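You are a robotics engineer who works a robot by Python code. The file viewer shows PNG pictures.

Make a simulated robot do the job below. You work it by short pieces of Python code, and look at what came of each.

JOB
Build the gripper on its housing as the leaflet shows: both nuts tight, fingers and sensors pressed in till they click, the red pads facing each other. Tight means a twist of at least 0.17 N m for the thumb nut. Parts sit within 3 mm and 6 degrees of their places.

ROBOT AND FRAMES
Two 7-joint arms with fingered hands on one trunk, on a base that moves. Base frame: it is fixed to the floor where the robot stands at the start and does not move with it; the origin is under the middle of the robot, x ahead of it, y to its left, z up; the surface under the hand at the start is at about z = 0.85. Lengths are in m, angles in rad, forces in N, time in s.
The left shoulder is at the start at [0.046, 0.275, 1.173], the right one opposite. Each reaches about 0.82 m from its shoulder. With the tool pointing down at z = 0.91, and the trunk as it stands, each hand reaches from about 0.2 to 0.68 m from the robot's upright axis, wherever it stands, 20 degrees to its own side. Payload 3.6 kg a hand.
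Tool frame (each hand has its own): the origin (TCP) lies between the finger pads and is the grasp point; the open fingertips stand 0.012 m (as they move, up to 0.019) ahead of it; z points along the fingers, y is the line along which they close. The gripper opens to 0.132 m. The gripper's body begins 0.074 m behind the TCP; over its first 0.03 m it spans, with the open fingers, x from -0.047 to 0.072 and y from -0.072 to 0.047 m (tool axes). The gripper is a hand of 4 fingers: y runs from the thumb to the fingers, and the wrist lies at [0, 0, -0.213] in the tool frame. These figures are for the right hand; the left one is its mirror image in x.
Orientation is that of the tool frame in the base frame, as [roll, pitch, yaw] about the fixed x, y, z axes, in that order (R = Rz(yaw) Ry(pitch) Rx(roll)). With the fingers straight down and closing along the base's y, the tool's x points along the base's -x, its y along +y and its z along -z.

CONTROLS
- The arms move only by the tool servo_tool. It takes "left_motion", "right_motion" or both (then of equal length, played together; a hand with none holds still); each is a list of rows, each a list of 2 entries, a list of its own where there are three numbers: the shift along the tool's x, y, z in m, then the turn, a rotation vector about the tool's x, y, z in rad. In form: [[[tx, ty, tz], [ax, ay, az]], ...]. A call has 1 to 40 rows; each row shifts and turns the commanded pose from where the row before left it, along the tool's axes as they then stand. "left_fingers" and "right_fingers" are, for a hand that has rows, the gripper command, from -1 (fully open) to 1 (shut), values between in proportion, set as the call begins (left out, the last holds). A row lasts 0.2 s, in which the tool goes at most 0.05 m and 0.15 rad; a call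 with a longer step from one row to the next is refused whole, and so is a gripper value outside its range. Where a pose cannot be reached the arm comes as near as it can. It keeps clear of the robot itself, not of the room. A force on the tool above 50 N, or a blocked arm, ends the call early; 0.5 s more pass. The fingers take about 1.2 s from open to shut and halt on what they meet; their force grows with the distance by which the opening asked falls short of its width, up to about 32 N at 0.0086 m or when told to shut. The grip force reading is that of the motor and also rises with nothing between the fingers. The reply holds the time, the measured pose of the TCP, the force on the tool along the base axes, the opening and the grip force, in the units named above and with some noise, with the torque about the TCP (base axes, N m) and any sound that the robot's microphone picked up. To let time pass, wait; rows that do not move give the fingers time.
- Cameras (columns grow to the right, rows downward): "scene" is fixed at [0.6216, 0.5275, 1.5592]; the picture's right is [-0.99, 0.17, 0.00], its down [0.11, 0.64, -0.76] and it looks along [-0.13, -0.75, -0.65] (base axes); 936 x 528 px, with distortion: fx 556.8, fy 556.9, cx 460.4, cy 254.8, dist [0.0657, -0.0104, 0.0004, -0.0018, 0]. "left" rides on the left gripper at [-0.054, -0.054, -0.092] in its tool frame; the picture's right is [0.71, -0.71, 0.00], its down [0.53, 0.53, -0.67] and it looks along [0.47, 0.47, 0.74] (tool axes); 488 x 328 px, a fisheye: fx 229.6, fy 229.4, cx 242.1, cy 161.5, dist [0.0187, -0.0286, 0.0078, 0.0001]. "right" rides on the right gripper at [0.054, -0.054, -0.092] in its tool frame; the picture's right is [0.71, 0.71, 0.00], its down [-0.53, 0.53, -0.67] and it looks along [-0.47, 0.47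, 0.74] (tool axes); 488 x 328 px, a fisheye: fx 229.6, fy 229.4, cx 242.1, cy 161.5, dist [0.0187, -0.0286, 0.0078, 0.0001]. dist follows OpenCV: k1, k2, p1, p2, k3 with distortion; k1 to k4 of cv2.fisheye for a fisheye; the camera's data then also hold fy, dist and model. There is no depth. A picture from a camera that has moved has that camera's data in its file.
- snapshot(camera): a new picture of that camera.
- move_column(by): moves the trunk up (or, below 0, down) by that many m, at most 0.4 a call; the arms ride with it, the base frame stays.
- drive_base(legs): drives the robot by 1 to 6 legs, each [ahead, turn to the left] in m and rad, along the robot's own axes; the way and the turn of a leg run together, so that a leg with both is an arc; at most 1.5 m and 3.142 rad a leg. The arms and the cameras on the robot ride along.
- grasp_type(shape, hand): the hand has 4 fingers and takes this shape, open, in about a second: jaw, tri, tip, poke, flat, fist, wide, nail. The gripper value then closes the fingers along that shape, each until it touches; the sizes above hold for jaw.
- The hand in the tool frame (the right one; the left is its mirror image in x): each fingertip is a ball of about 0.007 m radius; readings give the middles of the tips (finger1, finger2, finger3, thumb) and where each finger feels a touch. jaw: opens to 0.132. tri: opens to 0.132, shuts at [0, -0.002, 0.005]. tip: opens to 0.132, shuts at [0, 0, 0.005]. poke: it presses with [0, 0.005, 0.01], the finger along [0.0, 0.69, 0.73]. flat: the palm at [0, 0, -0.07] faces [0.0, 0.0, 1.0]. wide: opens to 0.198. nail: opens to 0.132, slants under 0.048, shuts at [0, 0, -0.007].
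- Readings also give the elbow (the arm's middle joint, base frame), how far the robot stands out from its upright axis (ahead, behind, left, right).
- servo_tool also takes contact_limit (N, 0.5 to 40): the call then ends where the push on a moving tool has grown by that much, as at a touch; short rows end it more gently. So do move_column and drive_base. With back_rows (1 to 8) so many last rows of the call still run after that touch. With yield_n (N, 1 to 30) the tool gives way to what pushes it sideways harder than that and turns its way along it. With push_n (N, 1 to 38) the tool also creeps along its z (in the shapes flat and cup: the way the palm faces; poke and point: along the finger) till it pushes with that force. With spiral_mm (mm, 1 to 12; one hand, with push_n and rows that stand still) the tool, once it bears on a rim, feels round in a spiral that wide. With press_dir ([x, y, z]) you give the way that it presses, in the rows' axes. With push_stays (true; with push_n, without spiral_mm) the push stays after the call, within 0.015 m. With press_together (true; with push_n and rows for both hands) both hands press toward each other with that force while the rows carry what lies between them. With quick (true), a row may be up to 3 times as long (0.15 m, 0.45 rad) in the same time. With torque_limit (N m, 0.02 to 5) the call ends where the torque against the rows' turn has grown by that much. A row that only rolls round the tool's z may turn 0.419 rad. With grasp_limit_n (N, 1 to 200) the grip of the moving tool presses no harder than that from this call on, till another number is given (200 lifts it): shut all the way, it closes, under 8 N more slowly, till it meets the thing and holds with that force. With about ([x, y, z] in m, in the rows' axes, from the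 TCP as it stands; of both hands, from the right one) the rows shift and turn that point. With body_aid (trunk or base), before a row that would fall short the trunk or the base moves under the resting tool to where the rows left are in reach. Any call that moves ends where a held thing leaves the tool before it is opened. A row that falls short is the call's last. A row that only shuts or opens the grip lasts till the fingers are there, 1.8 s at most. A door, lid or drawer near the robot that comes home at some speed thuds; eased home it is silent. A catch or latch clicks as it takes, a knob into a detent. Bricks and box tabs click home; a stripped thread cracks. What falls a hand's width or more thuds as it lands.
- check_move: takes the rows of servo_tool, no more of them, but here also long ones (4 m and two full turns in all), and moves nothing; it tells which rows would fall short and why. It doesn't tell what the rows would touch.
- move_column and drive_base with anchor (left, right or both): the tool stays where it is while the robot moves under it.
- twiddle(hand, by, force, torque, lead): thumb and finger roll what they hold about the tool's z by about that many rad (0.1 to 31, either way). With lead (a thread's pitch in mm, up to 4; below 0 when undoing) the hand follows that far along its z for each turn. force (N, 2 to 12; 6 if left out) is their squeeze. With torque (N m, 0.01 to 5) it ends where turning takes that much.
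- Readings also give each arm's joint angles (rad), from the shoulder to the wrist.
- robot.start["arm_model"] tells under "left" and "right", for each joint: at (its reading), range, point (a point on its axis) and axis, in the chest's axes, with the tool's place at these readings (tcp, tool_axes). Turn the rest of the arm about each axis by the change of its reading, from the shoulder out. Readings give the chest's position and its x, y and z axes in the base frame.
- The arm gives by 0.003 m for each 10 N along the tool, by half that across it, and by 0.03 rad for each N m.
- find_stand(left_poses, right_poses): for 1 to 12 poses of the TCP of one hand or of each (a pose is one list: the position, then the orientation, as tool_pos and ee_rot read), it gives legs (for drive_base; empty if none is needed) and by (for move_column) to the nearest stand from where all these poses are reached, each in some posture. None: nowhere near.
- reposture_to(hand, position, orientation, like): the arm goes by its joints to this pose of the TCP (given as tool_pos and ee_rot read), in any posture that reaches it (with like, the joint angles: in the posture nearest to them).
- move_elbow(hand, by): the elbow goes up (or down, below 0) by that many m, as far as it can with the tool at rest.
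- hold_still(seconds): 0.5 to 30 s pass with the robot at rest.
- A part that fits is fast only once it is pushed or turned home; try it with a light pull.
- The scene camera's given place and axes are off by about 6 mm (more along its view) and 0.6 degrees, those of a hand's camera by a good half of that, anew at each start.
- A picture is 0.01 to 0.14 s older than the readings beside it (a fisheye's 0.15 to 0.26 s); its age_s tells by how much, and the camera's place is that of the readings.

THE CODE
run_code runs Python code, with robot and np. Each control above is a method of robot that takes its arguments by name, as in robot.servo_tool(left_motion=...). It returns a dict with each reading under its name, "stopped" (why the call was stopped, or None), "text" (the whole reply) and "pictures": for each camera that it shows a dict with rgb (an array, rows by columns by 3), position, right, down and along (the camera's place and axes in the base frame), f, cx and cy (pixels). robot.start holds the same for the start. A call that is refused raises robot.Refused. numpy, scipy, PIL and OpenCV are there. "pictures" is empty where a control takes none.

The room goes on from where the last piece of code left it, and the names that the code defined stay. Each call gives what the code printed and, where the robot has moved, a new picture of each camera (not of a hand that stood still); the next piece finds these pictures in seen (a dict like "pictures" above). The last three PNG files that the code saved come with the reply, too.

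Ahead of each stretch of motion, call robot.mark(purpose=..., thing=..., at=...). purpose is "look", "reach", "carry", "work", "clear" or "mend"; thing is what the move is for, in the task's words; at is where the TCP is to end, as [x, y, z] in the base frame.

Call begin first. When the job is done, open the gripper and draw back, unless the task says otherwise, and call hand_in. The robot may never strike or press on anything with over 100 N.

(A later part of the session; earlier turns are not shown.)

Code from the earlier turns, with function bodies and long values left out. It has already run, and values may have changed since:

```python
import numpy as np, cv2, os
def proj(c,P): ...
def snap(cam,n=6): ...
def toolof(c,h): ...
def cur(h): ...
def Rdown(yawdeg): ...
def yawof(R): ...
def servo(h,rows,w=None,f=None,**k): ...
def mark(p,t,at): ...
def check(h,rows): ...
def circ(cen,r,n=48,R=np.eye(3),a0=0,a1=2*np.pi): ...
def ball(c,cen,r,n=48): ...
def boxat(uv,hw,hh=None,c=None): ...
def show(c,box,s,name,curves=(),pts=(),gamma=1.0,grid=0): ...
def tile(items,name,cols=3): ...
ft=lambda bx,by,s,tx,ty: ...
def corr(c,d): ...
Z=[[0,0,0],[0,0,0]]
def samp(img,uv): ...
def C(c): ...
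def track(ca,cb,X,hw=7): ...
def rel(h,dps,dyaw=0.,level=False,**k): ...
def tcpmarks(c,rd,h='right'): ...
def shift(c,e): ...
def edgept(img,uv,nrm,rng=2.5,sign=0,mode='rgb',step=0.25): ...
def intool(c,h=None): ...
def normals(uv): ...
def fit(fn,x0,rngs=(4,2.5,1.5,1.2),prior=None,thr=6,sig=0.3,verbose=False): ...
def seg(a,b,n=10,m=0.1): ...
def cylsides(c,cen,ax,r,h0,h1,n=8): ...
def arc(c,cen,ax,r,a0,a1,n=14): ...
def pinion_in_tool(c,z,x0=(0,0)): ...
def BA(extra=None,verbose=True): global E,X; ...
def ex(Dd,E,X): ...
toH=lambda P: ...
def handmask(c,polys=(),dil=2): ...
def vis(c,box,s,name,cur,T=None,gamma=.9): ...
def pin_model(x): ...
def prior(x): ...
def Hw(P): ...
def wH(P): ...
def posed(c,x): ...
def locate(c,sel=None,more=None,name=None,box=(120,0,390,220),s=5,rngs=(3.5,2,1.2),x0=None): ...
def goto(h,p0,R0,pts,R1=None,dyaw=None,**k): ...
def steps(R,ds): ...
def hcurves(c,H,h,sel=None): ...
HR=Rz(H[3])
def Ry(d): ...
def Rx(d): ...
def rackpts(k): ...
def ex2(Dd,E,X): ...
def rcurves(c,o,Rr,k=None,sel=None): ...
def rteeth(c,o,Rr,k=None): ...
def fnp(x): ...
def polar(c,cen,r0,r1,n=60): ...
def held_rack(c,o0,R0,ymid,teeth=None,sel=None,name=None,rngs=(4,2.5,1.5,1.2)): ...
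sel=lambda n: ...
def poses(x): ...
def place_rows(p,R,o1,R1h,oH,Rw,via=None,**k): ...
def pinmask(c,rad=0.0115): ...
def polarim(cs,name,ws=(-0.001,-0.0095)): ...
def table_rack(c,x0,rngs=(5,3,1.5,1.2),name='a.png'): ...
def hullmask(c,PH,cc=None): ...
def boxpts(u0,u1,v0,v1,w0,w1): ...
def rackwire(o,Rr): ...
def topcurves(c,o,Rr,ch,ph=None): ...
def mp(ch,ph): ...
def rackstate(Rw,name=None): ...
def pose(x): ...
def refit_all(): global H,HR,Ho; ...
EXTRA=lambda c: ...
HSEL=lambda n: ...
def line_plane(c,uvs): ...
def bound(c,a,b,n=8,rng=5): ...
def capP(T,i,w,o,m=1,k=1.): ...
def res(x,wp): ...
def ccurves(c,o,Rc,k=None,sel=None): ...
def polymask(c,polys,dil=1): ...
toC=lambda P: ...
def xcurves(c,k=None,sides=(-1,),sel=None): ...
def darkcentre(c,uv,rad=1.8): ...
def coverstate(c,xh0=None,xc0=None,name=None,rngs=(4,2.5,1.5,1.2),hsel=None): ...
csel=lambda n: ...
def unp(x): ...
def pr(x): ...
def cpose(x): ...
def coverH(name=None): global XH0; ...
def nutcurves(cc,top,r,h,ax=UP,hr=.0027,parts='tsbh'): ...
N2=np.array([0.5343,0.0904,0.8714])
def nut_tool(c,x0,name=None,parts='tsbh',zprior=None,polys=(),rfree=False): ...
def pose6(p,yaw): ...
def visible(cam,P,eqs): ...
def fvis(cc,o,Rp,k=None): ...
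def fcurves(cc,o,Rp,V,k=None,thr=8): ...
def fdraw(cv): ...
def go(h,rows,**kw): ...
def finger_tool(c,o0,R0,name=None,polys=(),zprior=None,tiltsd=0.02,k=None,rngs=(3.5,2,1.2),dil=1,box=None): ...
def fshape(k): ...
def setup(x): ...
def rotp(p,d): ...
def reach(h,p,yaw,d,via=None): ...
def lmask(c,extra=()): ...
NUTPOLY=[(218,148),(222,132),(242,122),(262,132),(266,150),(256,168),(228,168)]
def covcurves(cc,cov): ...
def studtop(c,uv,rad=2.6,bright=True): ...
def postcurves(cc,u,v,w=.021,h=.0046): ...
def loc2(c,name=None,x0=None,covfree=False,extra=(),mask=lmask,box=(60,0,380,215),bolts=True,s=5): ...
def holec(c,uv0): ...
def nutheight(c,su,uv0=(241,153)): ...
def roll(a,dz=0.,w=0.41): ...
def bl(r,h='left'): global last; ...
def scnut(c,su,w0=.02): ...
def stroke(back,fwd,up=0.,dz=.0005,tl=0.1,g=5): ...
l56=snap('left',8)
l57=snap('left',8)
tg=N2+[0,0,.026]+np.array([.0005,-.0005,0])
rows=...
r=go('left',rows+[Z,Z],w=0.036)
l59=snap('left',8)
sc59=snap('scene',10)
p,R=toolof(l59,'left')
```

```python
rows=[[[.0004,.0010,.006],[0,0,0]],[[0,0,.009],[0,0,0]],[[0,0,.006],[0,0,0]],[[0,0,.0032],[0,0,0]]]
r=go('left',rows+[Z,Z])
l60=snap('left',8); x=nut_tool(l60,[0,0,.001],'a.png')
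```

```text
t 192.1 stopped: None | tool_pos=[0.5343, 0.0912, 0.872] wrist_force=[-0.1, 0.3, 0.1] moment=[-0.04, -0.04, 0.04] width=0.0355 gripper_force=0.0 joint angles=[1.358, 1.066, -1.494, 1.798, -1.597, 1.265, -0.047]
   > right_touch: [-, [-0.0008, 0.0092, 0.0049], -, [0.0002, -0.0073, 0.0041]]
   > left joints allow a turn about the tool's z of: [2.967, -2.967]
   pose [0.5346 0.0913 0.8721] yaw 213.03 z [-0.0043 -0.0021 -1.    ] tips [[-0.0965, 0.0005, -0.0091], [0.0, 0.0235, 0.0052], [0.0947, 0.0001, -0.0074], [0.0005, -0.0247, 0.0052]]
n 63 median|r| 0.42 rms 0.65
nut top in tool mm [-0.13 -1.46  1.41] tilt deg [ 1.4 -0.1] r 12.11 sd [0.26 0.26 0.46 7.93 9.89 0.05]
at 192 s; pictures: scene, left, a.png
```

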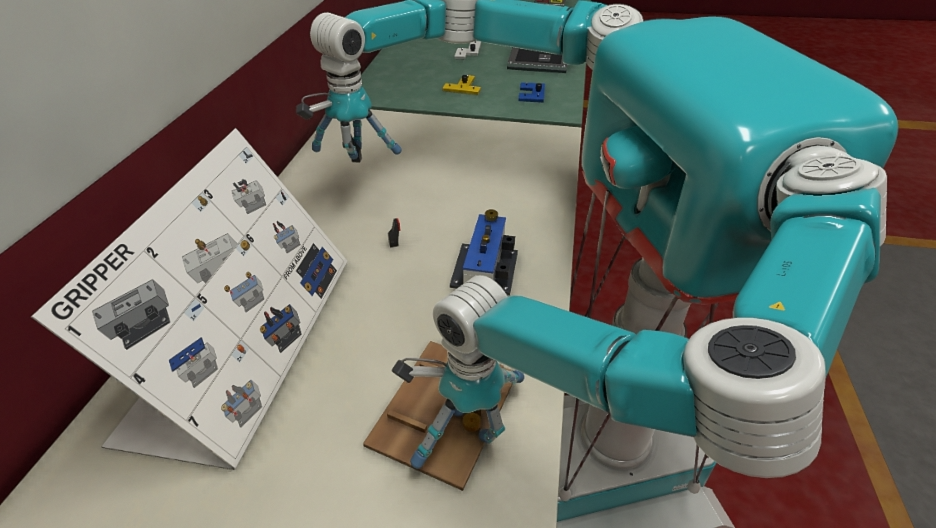

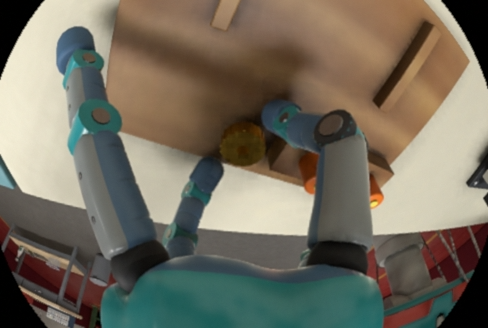

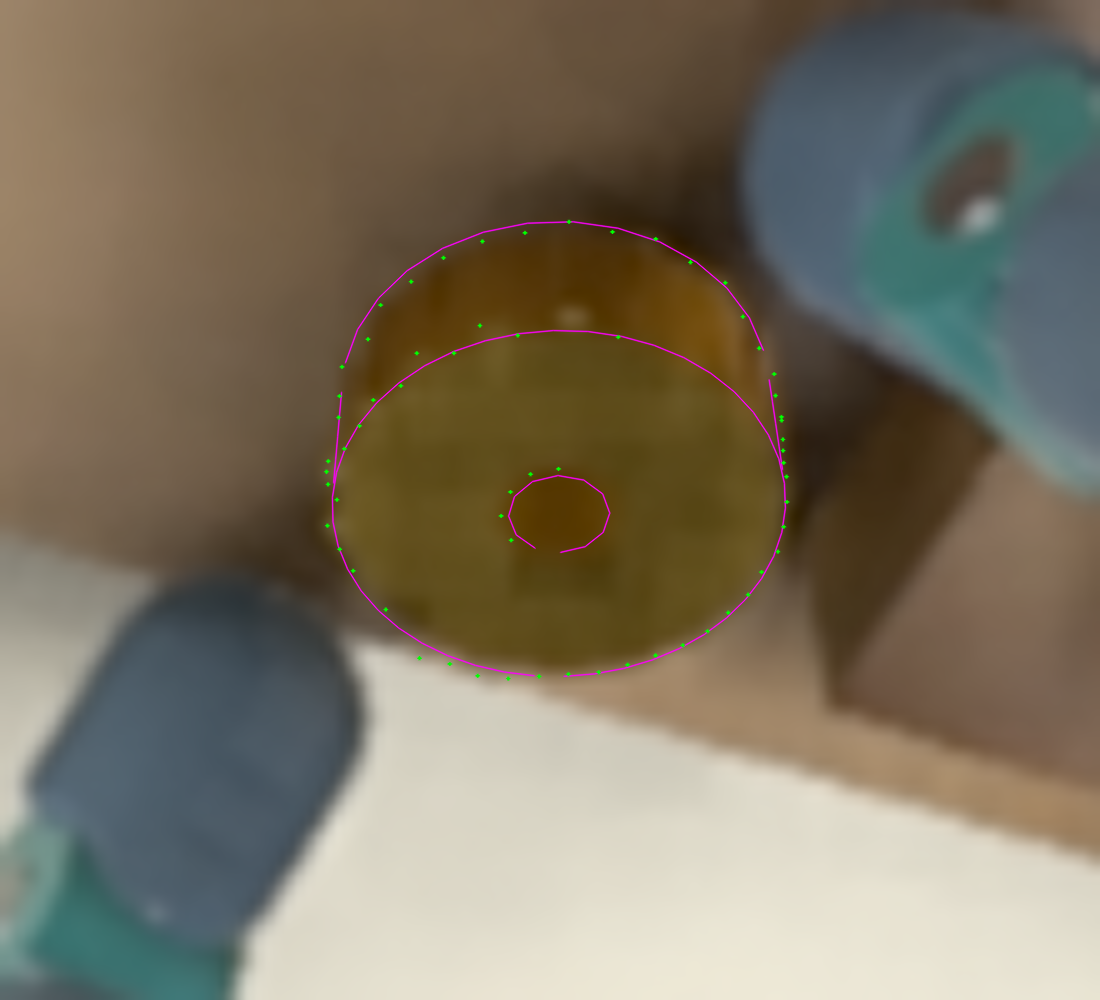

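```python
r=servo('left',[[[-.0003,-.0008,0.],[0,0,0]],Z,Z,Z],f=1,grasp_limit_n=7)
l61=snap('left',8); x=nut_tool(l61,[0,0,.001],'a.png')
```

```text
t 193.9 stopped: None | tool_pos=[0.5335, 0.0909, 0.8721] wrist_force=[-0.2, -0.1, -0.1] moment=[0.01, 0.0, 0.0] width=0.0184 gripper_force=6.8 joint angles=[1.358, 1.065, -1.494, 1.798, -1.595, 1.267, -0.047]
   > left_touch: [-, [-0.0019, 0.0118, 0.0053], -, [0.0007, -0.0107, 0.0042]]
   > right_touch: [-, [0.0005, 0.0082, 0.0051], -, [-0.0004, -0.0078, 0.0045]]
   > left joints allow a turn about the tool's z of: [2.967, -2.967]
   pose [0.5339 0.0894 0.8721] yaw 213.07 z [-0.0037 -0.0044 -1.    ] tips [[-0.0819, 0.0001, 0.0008], [-0.0006, 0.0162, 0.0045], [0.0836, 0.0004, -0.0002], [0.0002, -0.0152, 0.0047]]
n 52 median|r| 0.34 rms 0.65
nut top in tool mm [0.27 0.92 1.27] tilt deg [ 0.6 -0.3] r 12.11 sd [ 0.28  0.31  0.5   9.09 11.05  0.05]
at 194 s; pictures: scene, left, a.png
```

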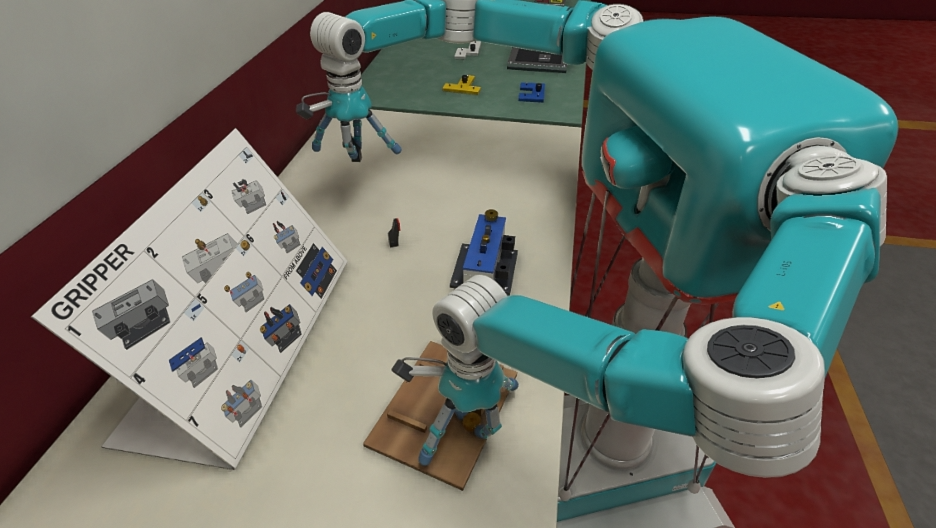

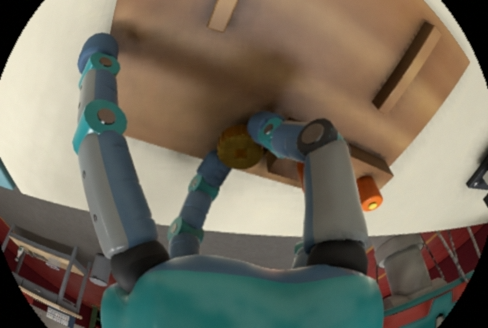

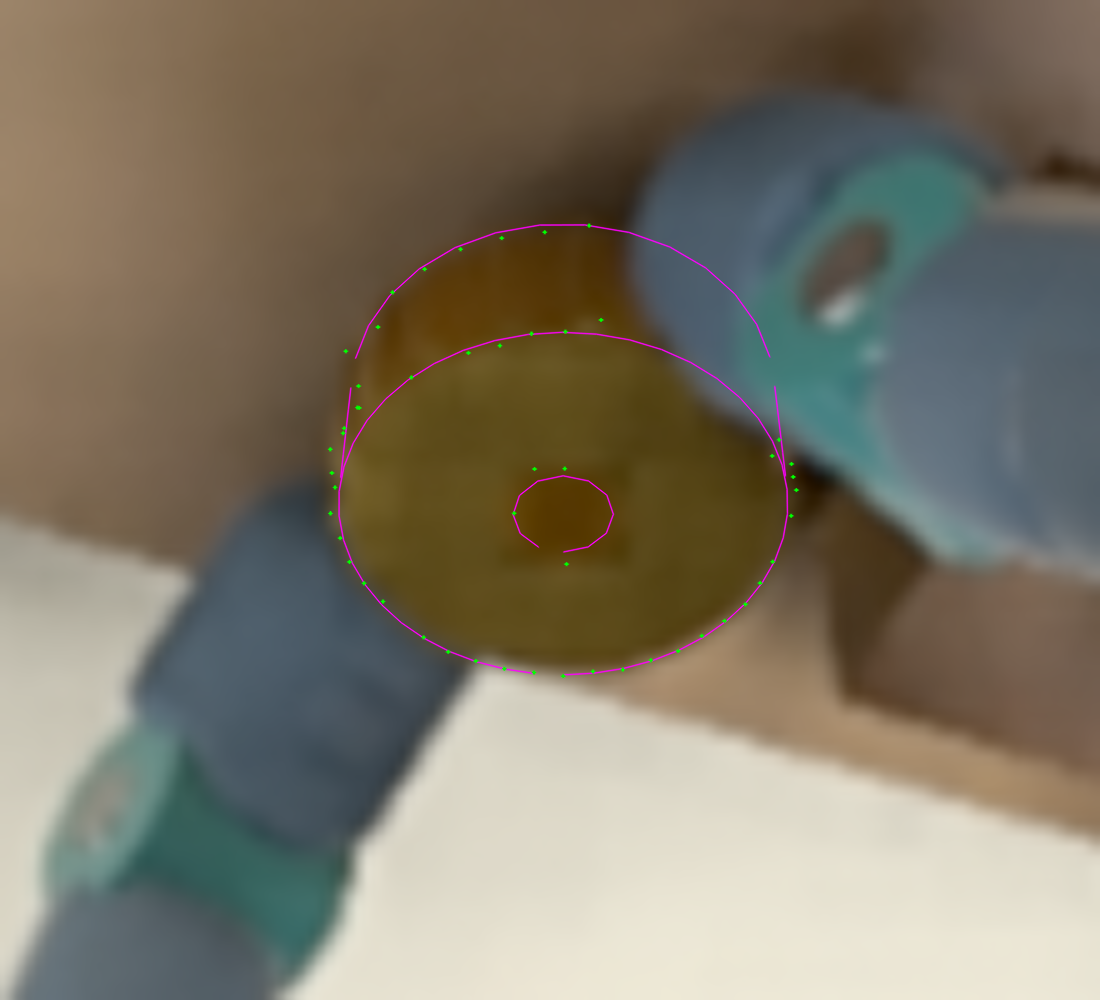

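```python
p,R=toolof(l61,'left'); NT=np.array([.0001,.0006,.0009])
tg=Hw([.066,0,.037])+np.array([.0013,-.0007,0])
mark('carry','thumb nut',Hw([.066,0,.0228]))
rows=goto('left',p,R,[p+[0,0,.07],np.r_[tg[:2],0.975],tg],Rdown(232),rnd=0.025,vmax=0.042,turn=(.2,.85))
r=go('left',rows+[Z,Z],grasp_limit_n=9)
l62=snap('left',10); sc62=snap('scene',8)
p,R=loc2(l62,'a.png',extra=[NUTPOLY],x0=np.array([-1.4,.8,0,0,0,-.5])/1000,box=(140,0,460,215))
x=nut_tool(l62,NT,'b.png'); print(holec(l62,(241,153)))
```

```text
t 196.7 stopped: None | tool_pos=[0.4709, -0.1721, 0.9528] wrist_force=[-0.5, 0.6, 0.1] moment=[-0.01, 0.03, 0.0] width=0.0175 gripper_force=8.8 joint angles=[1.693, 0.476, -1.424, 1.758, -1.461, 1.414, 0.878]
   > left_touch: [-, [0.0, 0.0118, 0.0045], -, [0.0012, -0.0098, 0.0057]]
   > right_touch: [-, [-0.0003, 0.0095, 0.0057], -, [-0.0003, -0.0088, 0.0053]]
   > left joints allow a turn about the tool's z of: [3.84, -2.094]
   pose [ 0.472  -0.1729  0.9528] yaw 231.91 z [ 0.0004 -0.0012 -1.    ] tips [[-0.075, -0.0001, 0.0039], [-0.0005, 0.0164, 0.0052], [0.0849, 0.0008, 0.0005], [0.0003, -0.0136, 0.0047]]
n 134 median|r| 0.3 rms 0.56
corr [-1.15  1.07 -0.86  2.24 -0.95  1.43  0.5   0.55 -5.01] sd [0.13 0.11 0.18] bolts 2 [[-0.17, -0.64], [-0.2, -1.29]] 
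 tcp in H [66.28 -1.38 37.77] z in H [ 0.0015 -0.0008 -1.    ]
n 33 median|r| 0.27 rms 0.49
nut top in tool mm [0.17 1.59 1.49] tilt deg [1.2 1.5] r 12.1 sd [ 0.33  0.39  0.61 11.18 10.89  0.05]
[240.154  151.8433]
at 197 s; pictures: scene, left, a.png, b.png
```

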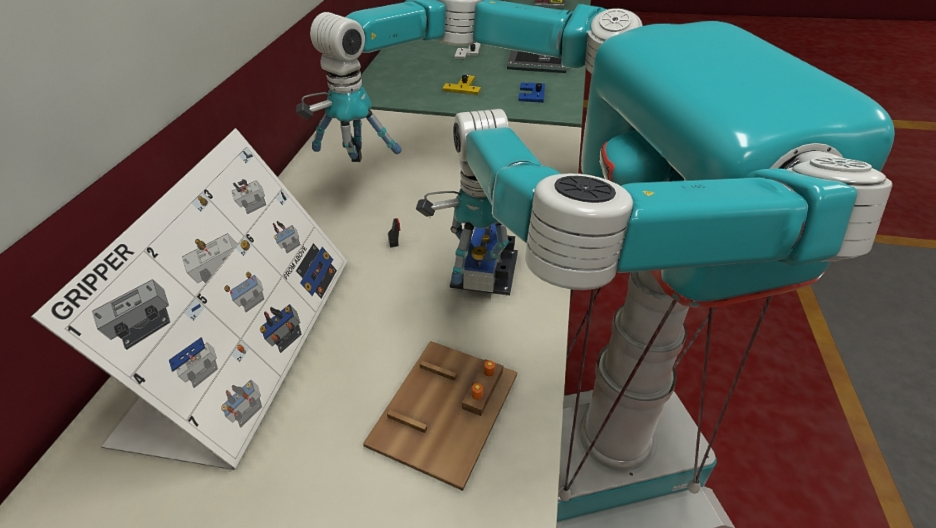

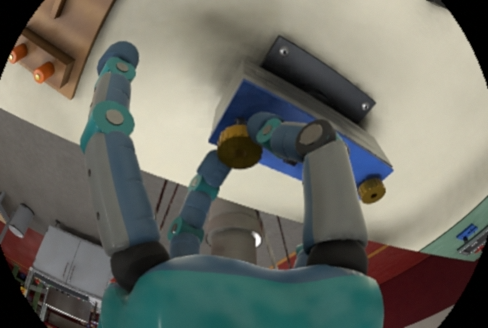

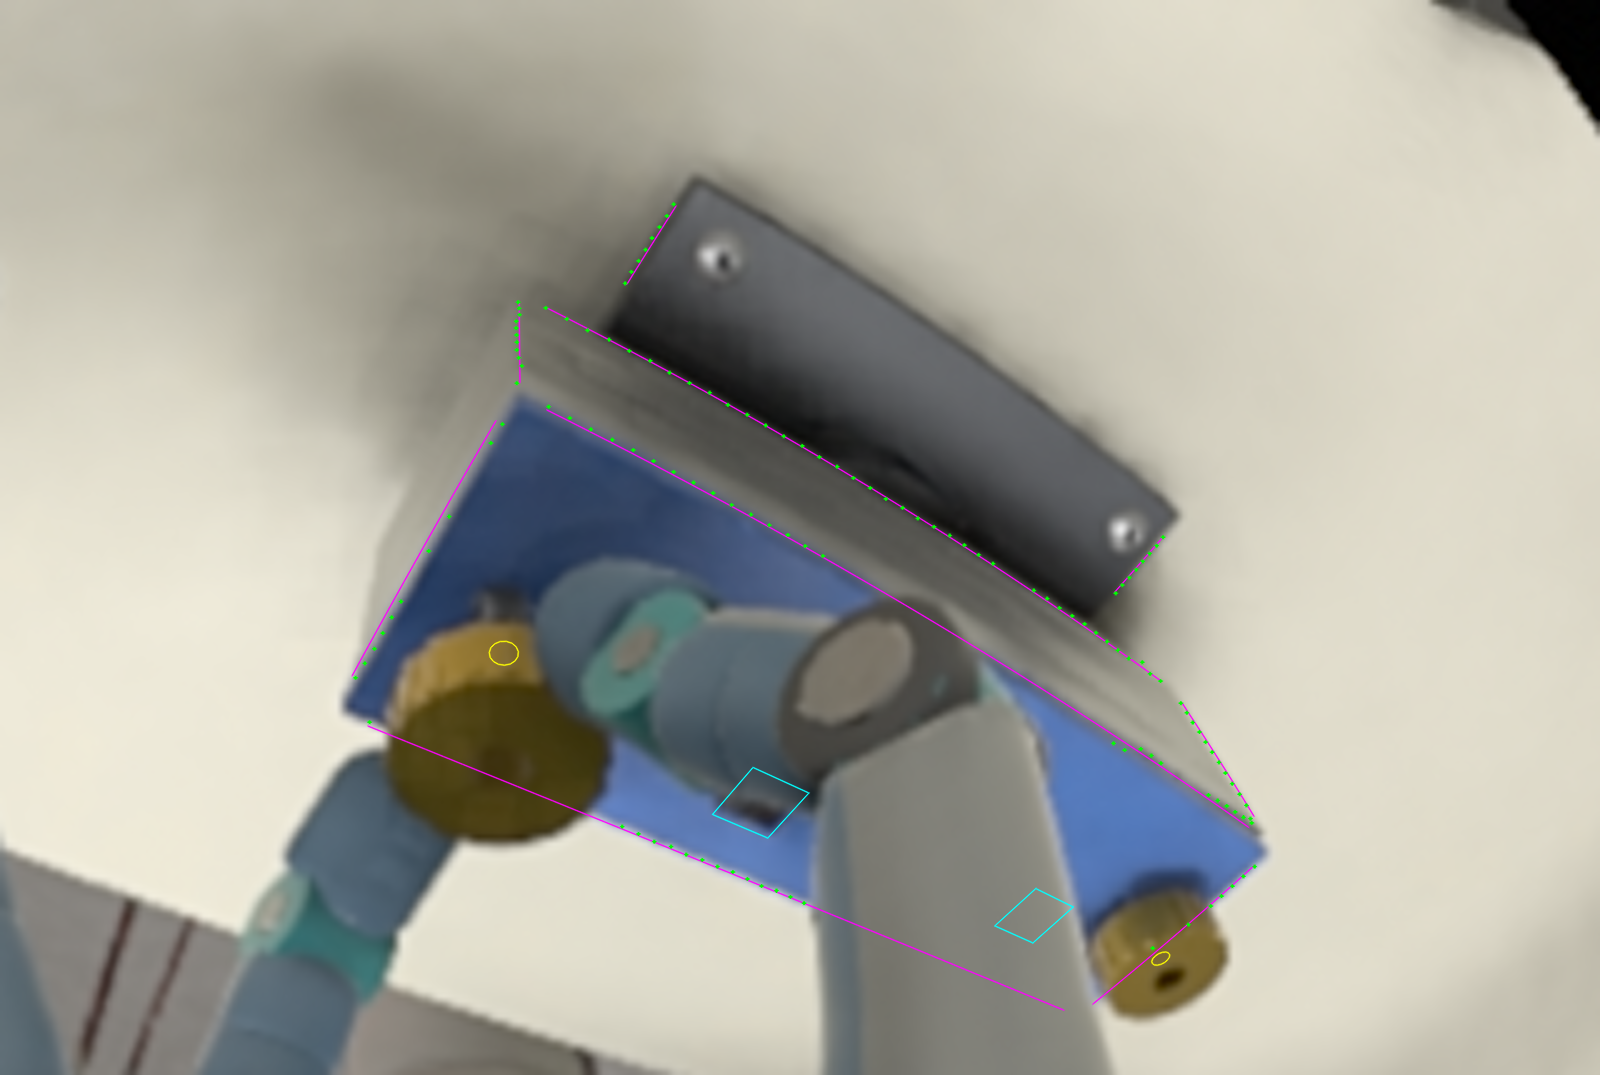

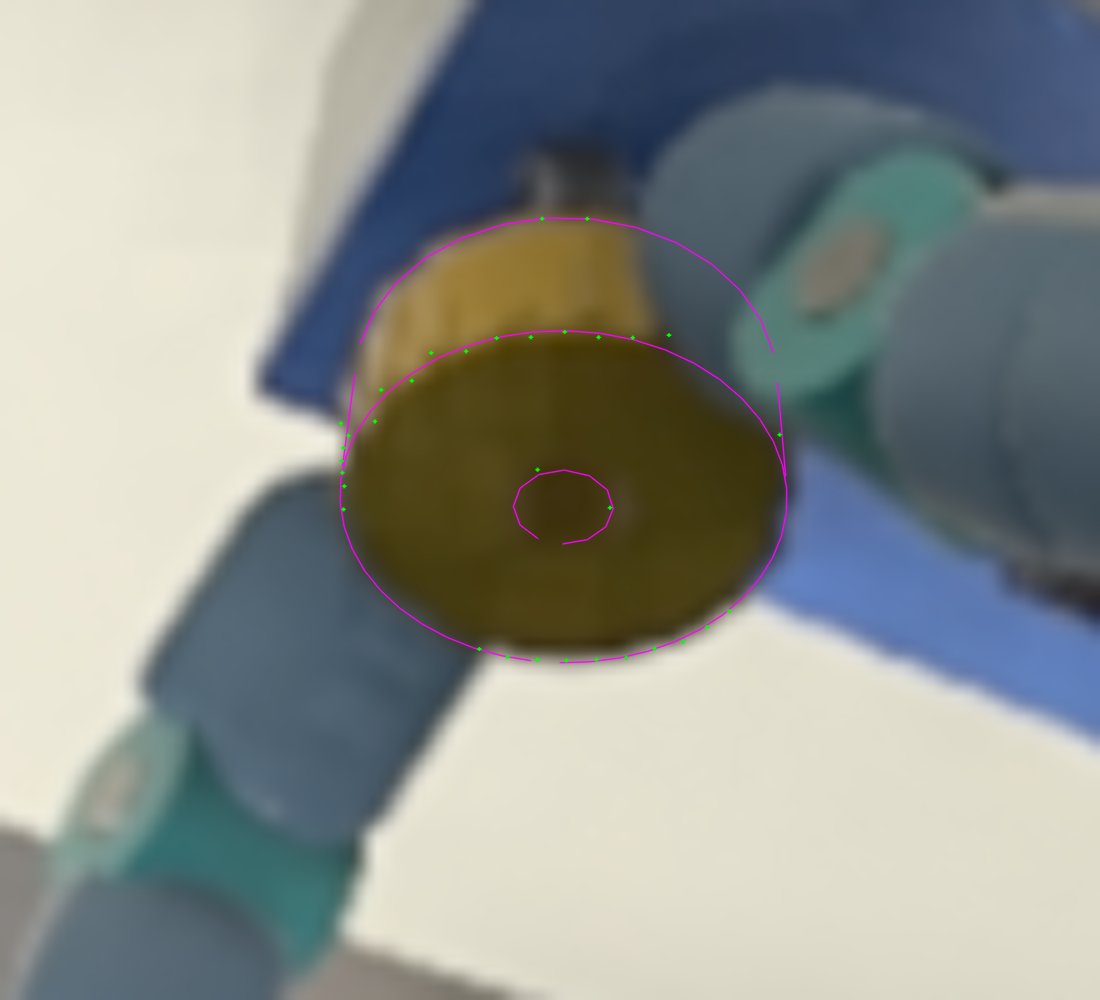

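```python
def nutmask(c,su,top=.018): return hullmask(c,np.concatenate([circ((su,0,w),.014,16) for w in (.004,top)]),c.get('cal') or C(c))
p,R=loc2(l62,'a.png',extra=[NUTPOLY,nutmask(l62,-.066)],x0=l62['x'][:6],box=(140,0,460,215),covfree=True,bolts=False)
NT=np.array([0,.0012,.001]); nb=wH(p+R@(NT+[0,0,.014])); print('nut bottom in H',nb*1000)
cc=l62['cal']; uv=proj(cc,Hw([.066,0,.004])).astype(int)
show(l62,(uv[0]-24,uv[1]-14,uv[0]+24,uv[1]+22),25,'b.png',[proj(cc,Hw(circ((.06615,0.0001,w_),r_,24))) for w_,r_ in ((.004,.0034),(.008,.003))],gamma=.6);
```

```text
n 138 median|r| 0.2 rms 0.48
corr [ -1.09   0.89  -0.82   1.05   0.6    1.27  -0.45   0.5  -11.89] sd [0.13 0.1  0.25] bolts 0 [] 
 tcp in H [66.14 -1.5  37.82] z in H [-0.0002  0.0002 -1.    ]
nut bottom in H [66.4799 -0.3514 22.8241]
at 197 s; pictures: a.png, b.png
```

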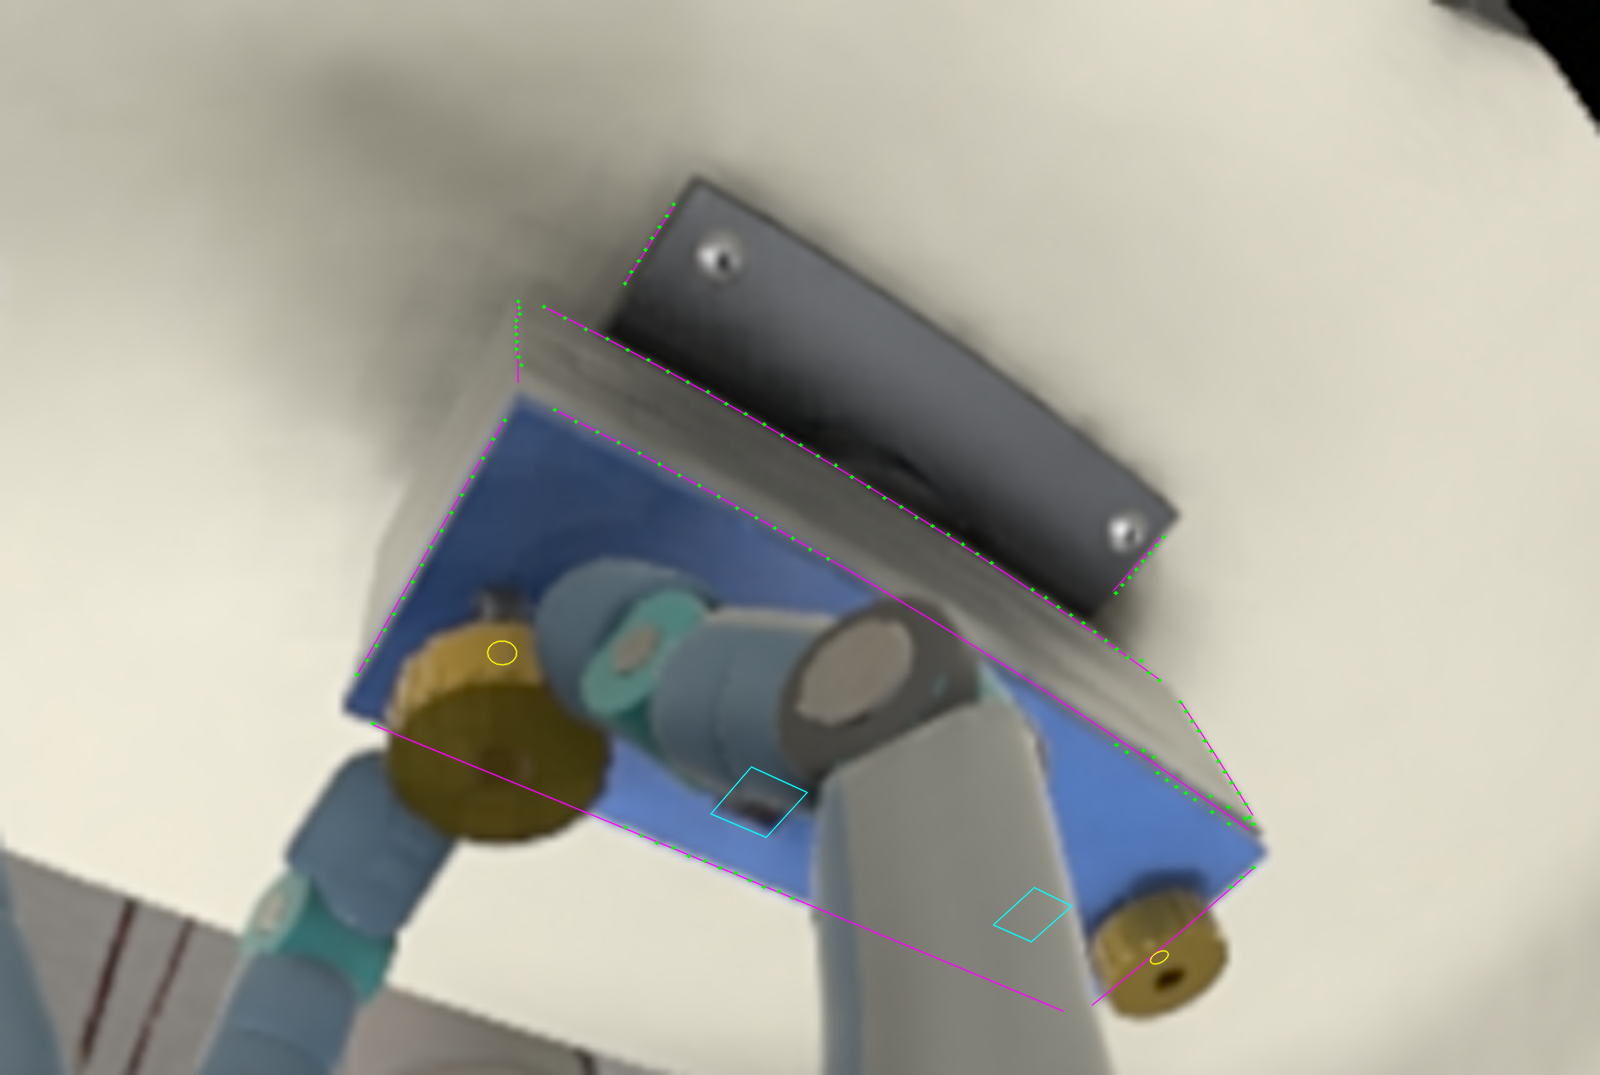

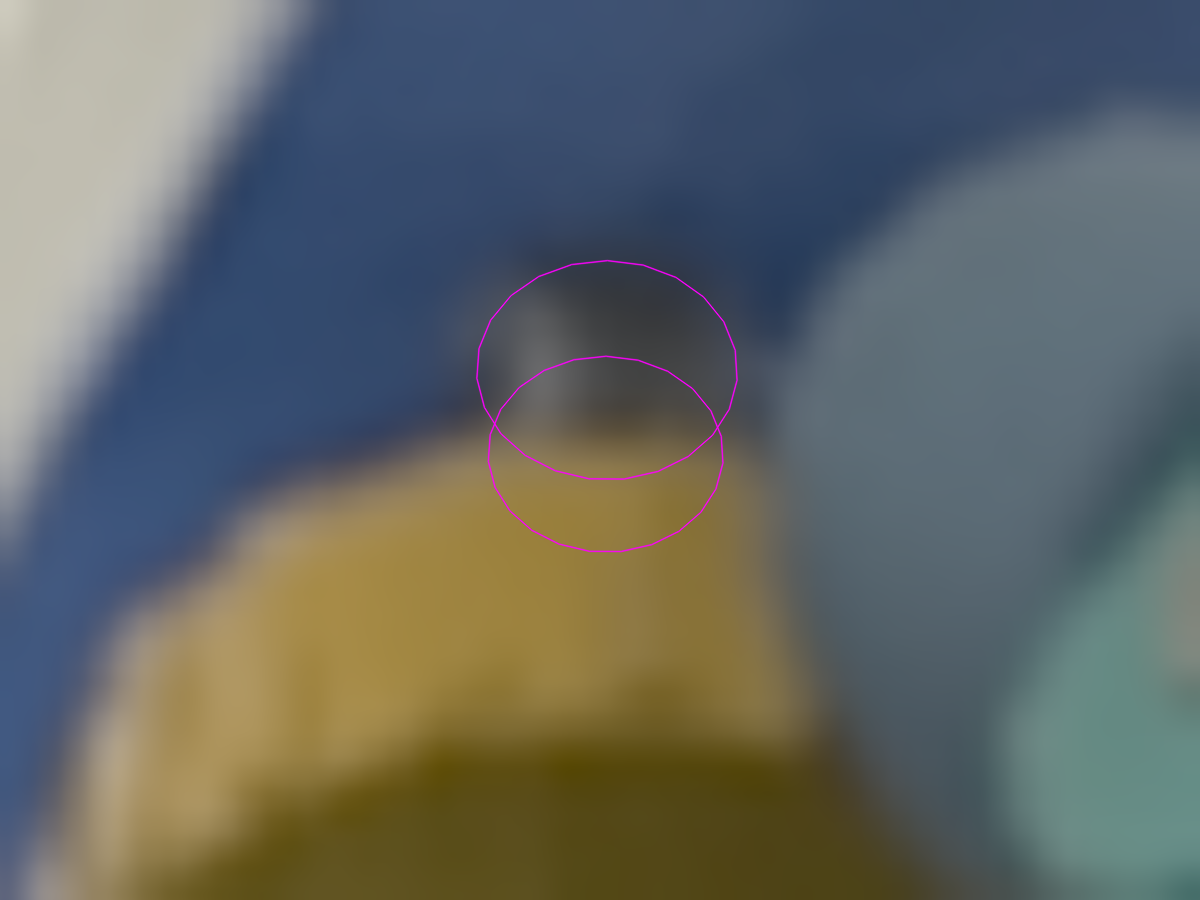

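```python
COV=l62['x'][6:].copy()*[1,1,.7]
rows=steps(R,[HR@np.array(d) for d in [(-.0002,.0002,-.003),(0,0,-.0035),(0,0,-.002),(0,0,-.0015),(0,0,-.0015),(0,0,-.0015)]+[(0,0,-.0008)]*5])
r=go('left',rows+[Z,Z],contact_limit=2.5)
l63=snap('left',10)
p,R=loc2(l63,'a.png',extra=[NUTPOLY,nutmask(l63,-.066)],x0=l62['x'][:6],box=(140,0,460,215),bolts=False)
x=nut_tool(l63,NT,None); print('nut top in H',wH(p+R@x[:3])*1000)
```

```text
t 198.9 stopped: stopped in row 8 (left hand): the force on the tool changed by as much as was asked; the commanded pose now lies on the row's line, as far along as the tool got | tool_pos=[0.4698, -0.1715, 0.9382] wrist_force=[-0.3, -1.3, -0.2] moment=[0.02, -0.01, 0.0] width=0.017 gripper_force=8.9 joint angles=[1.672, 0.468, -1.442, 1.759, -1.487, 1.396, 0.885]
   > left_touch: [-, [-0.001, 0.012, 0.0045], -, [0.001, -0.0109, 0.005]]
   > right_touch: [-, [0.0007, 0.0091, 0.0051], -, [-0.0001, -0.0083, 0.005]]
   > left joints allow a turn about the tool's z of: [3.84, -2.094]
   > stopped in row 8 (left hand): the force on the tool changed by as much as was asked; the commanded pose now lies on the row's line, as far along as the tool got
   pose [ 0.4702 -0.1722  0.9386] yaw 231.88 z [ 0.0003  0.0009 -1.    ] tips [[-0.075, -0.0001, 0.0039], [0.0, 0.0163, 0.0045], [0.0849, 0.0008, 0.0005], [-0.0006, -0.0149, 0.0046]]
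n 128 median|r| 0.26 rms 0.41
corr [-0.74  0.05 -1.03 -0.06  0.3   1.72 -0.45  0.5  -8.32] sd [0.12 0.07 0.15] bolts 0 [] 
 tcp in H [65.51 -0.18 23.39] z in H [ 0.0008  0.0003 -1.    ]
n 24 median|r| 0.42 rms 0.58
nut top in tool mm [-2.92 -3.61 -6.19] tilt deg [ 1.4 -1. ] r 12.1 sd [ 0.51  0.62  0.97 11.22 14.6   0.05]
nut top in H [67.2458 -4.4842 29.5807]
at 199 s; pictures: scene, left, a.png
```

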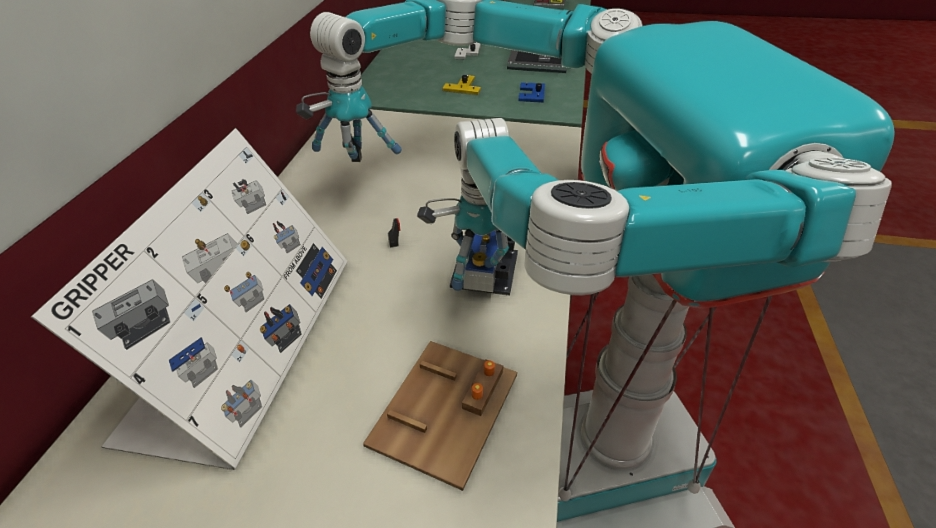

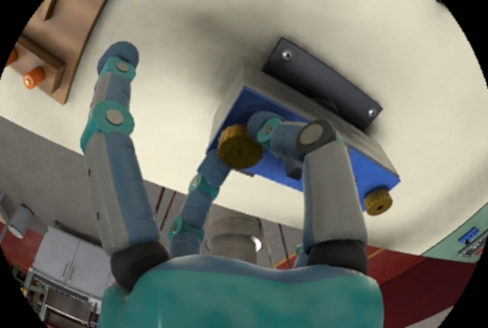

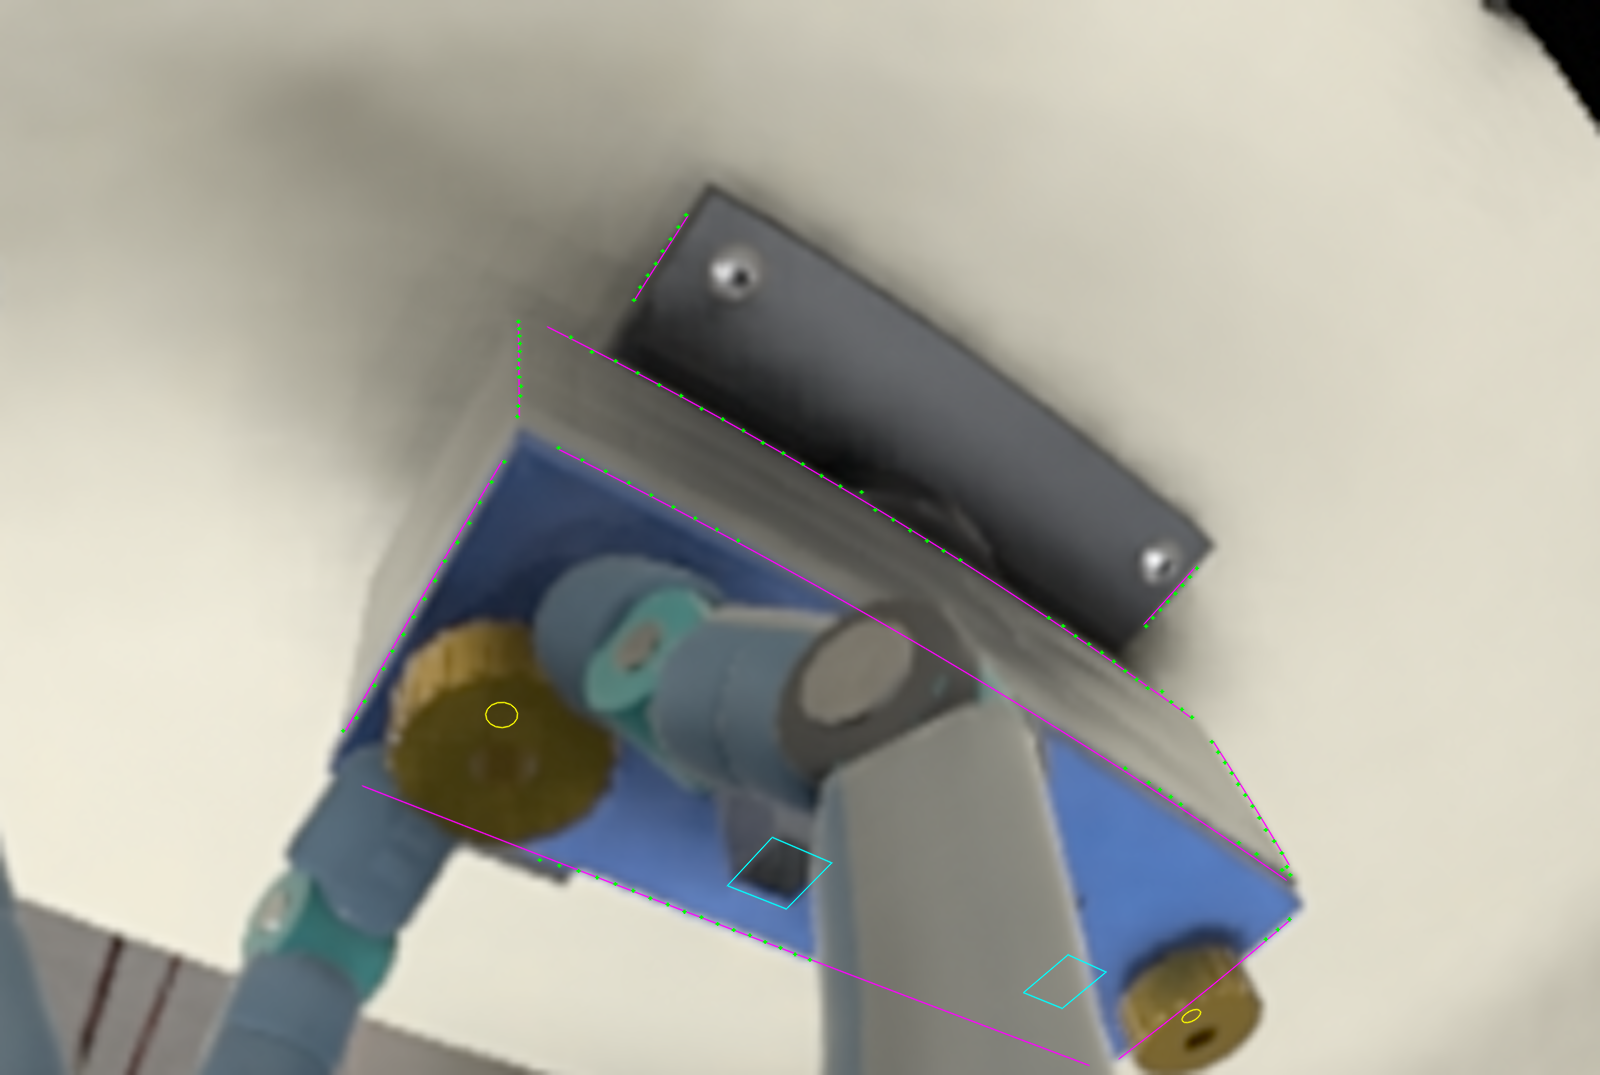

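```python
mark('work','thumb nut',Hw([.066,0,.0195]))
rows=[[(R.T@HR@np.array([.0003,0,-.0008])).tolist(),[0,0,.1]],[[0,0,.0003],[0,0,.14]]]+[[[0,0,0],[0,0,.305]]]*6+[[[0,0,.0003],[0,0,.14]]]
print(robot.check_move(left_motion=rows)['text'].split('\n')[0])
r=bl(robot.servo_tool(left_motion=rows,torque_limit=0.1,grasp_limit_n=6))
```

```text
every row is in reach
t 201.1 stop: None | pos [0.4693, -0.1718, 0.9371] F [-2.3, -2.5, 0.0] M [0.01, 0.01, 0.0] w 0.0184 g 5.8 j7 -1.328
   > left_touch: [-, [-0.0009, 0.0109, 0.0051], -, [0.0008, -0.0117, 0.0051]]
at 201 s; pictures: scene, left
```

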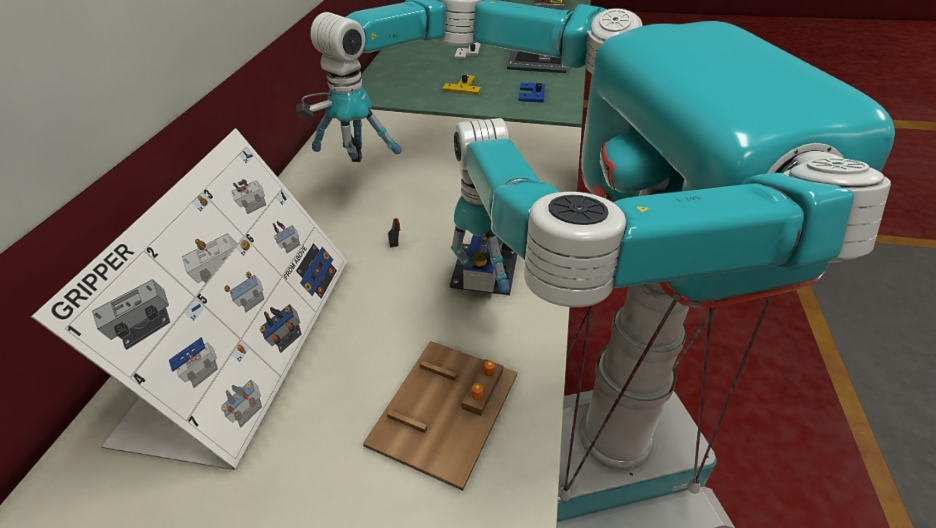

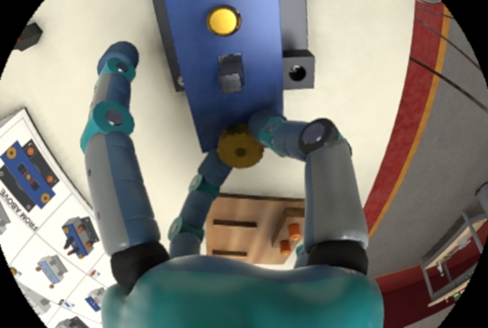

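```python
r=bl(robot.grasp_type(shape='jaw',hand='left'))
l64=snap('left',10)
def jawopen_mask(c,extra=()): polymask(c,[[(90,30),(140,30),(140,160),(165,250),(100,262),(76,140)],[(318,40),(365,40),(395,120),(385,255),(320,255)],[(160,178),(195,178),(190,256),(155,256)],[(290,178),(330,178),(330,256),(290,256)]]+list(extra),dil=2)
p,R=loc2(l64,'a.png',extra=[NUTPOLY],mask=jawopen_mask,x0=l63['x'][:6],box=(100,0,400,215),bolts=False)
x=nut_tool(l64,[0,0,0],'b.png'); nutheight(l64,.06615)
```

```text
t 202.0 stop: None | pos [0.4727, -0.1711, 0.9374] F [-0.1, -0.4, 0.8] M [-0.02, -0.02, 0.02] w 0.1265 g 0.1 j7 -1.326
n 51 median|r| 0.13 rms 0.27
corr [-1.15  0.72  0.01 -0.63  0.24  0.42 -0.45  0.5  -8.32] sd [0.09 0.16 0.13] bolts 0 [] 
 tcp in H [66.73  0.03 23.65] z in H [ 0.0076  0.0044 -1.    ]
n 56 median|r| 0.37 rms 0.61
nut top in tool mm [-2.27 -2.67 -0.11] tilt deg [1.2 0.7] r 12.08 sd [0.34 0.35 0.59 8.91 9.65 0.05]
hole px [241.16 148.51] nut top on the stud axis [66.2   0.4  20.38]
at 202 s; pictures: scene, left, a.png, b.png
```

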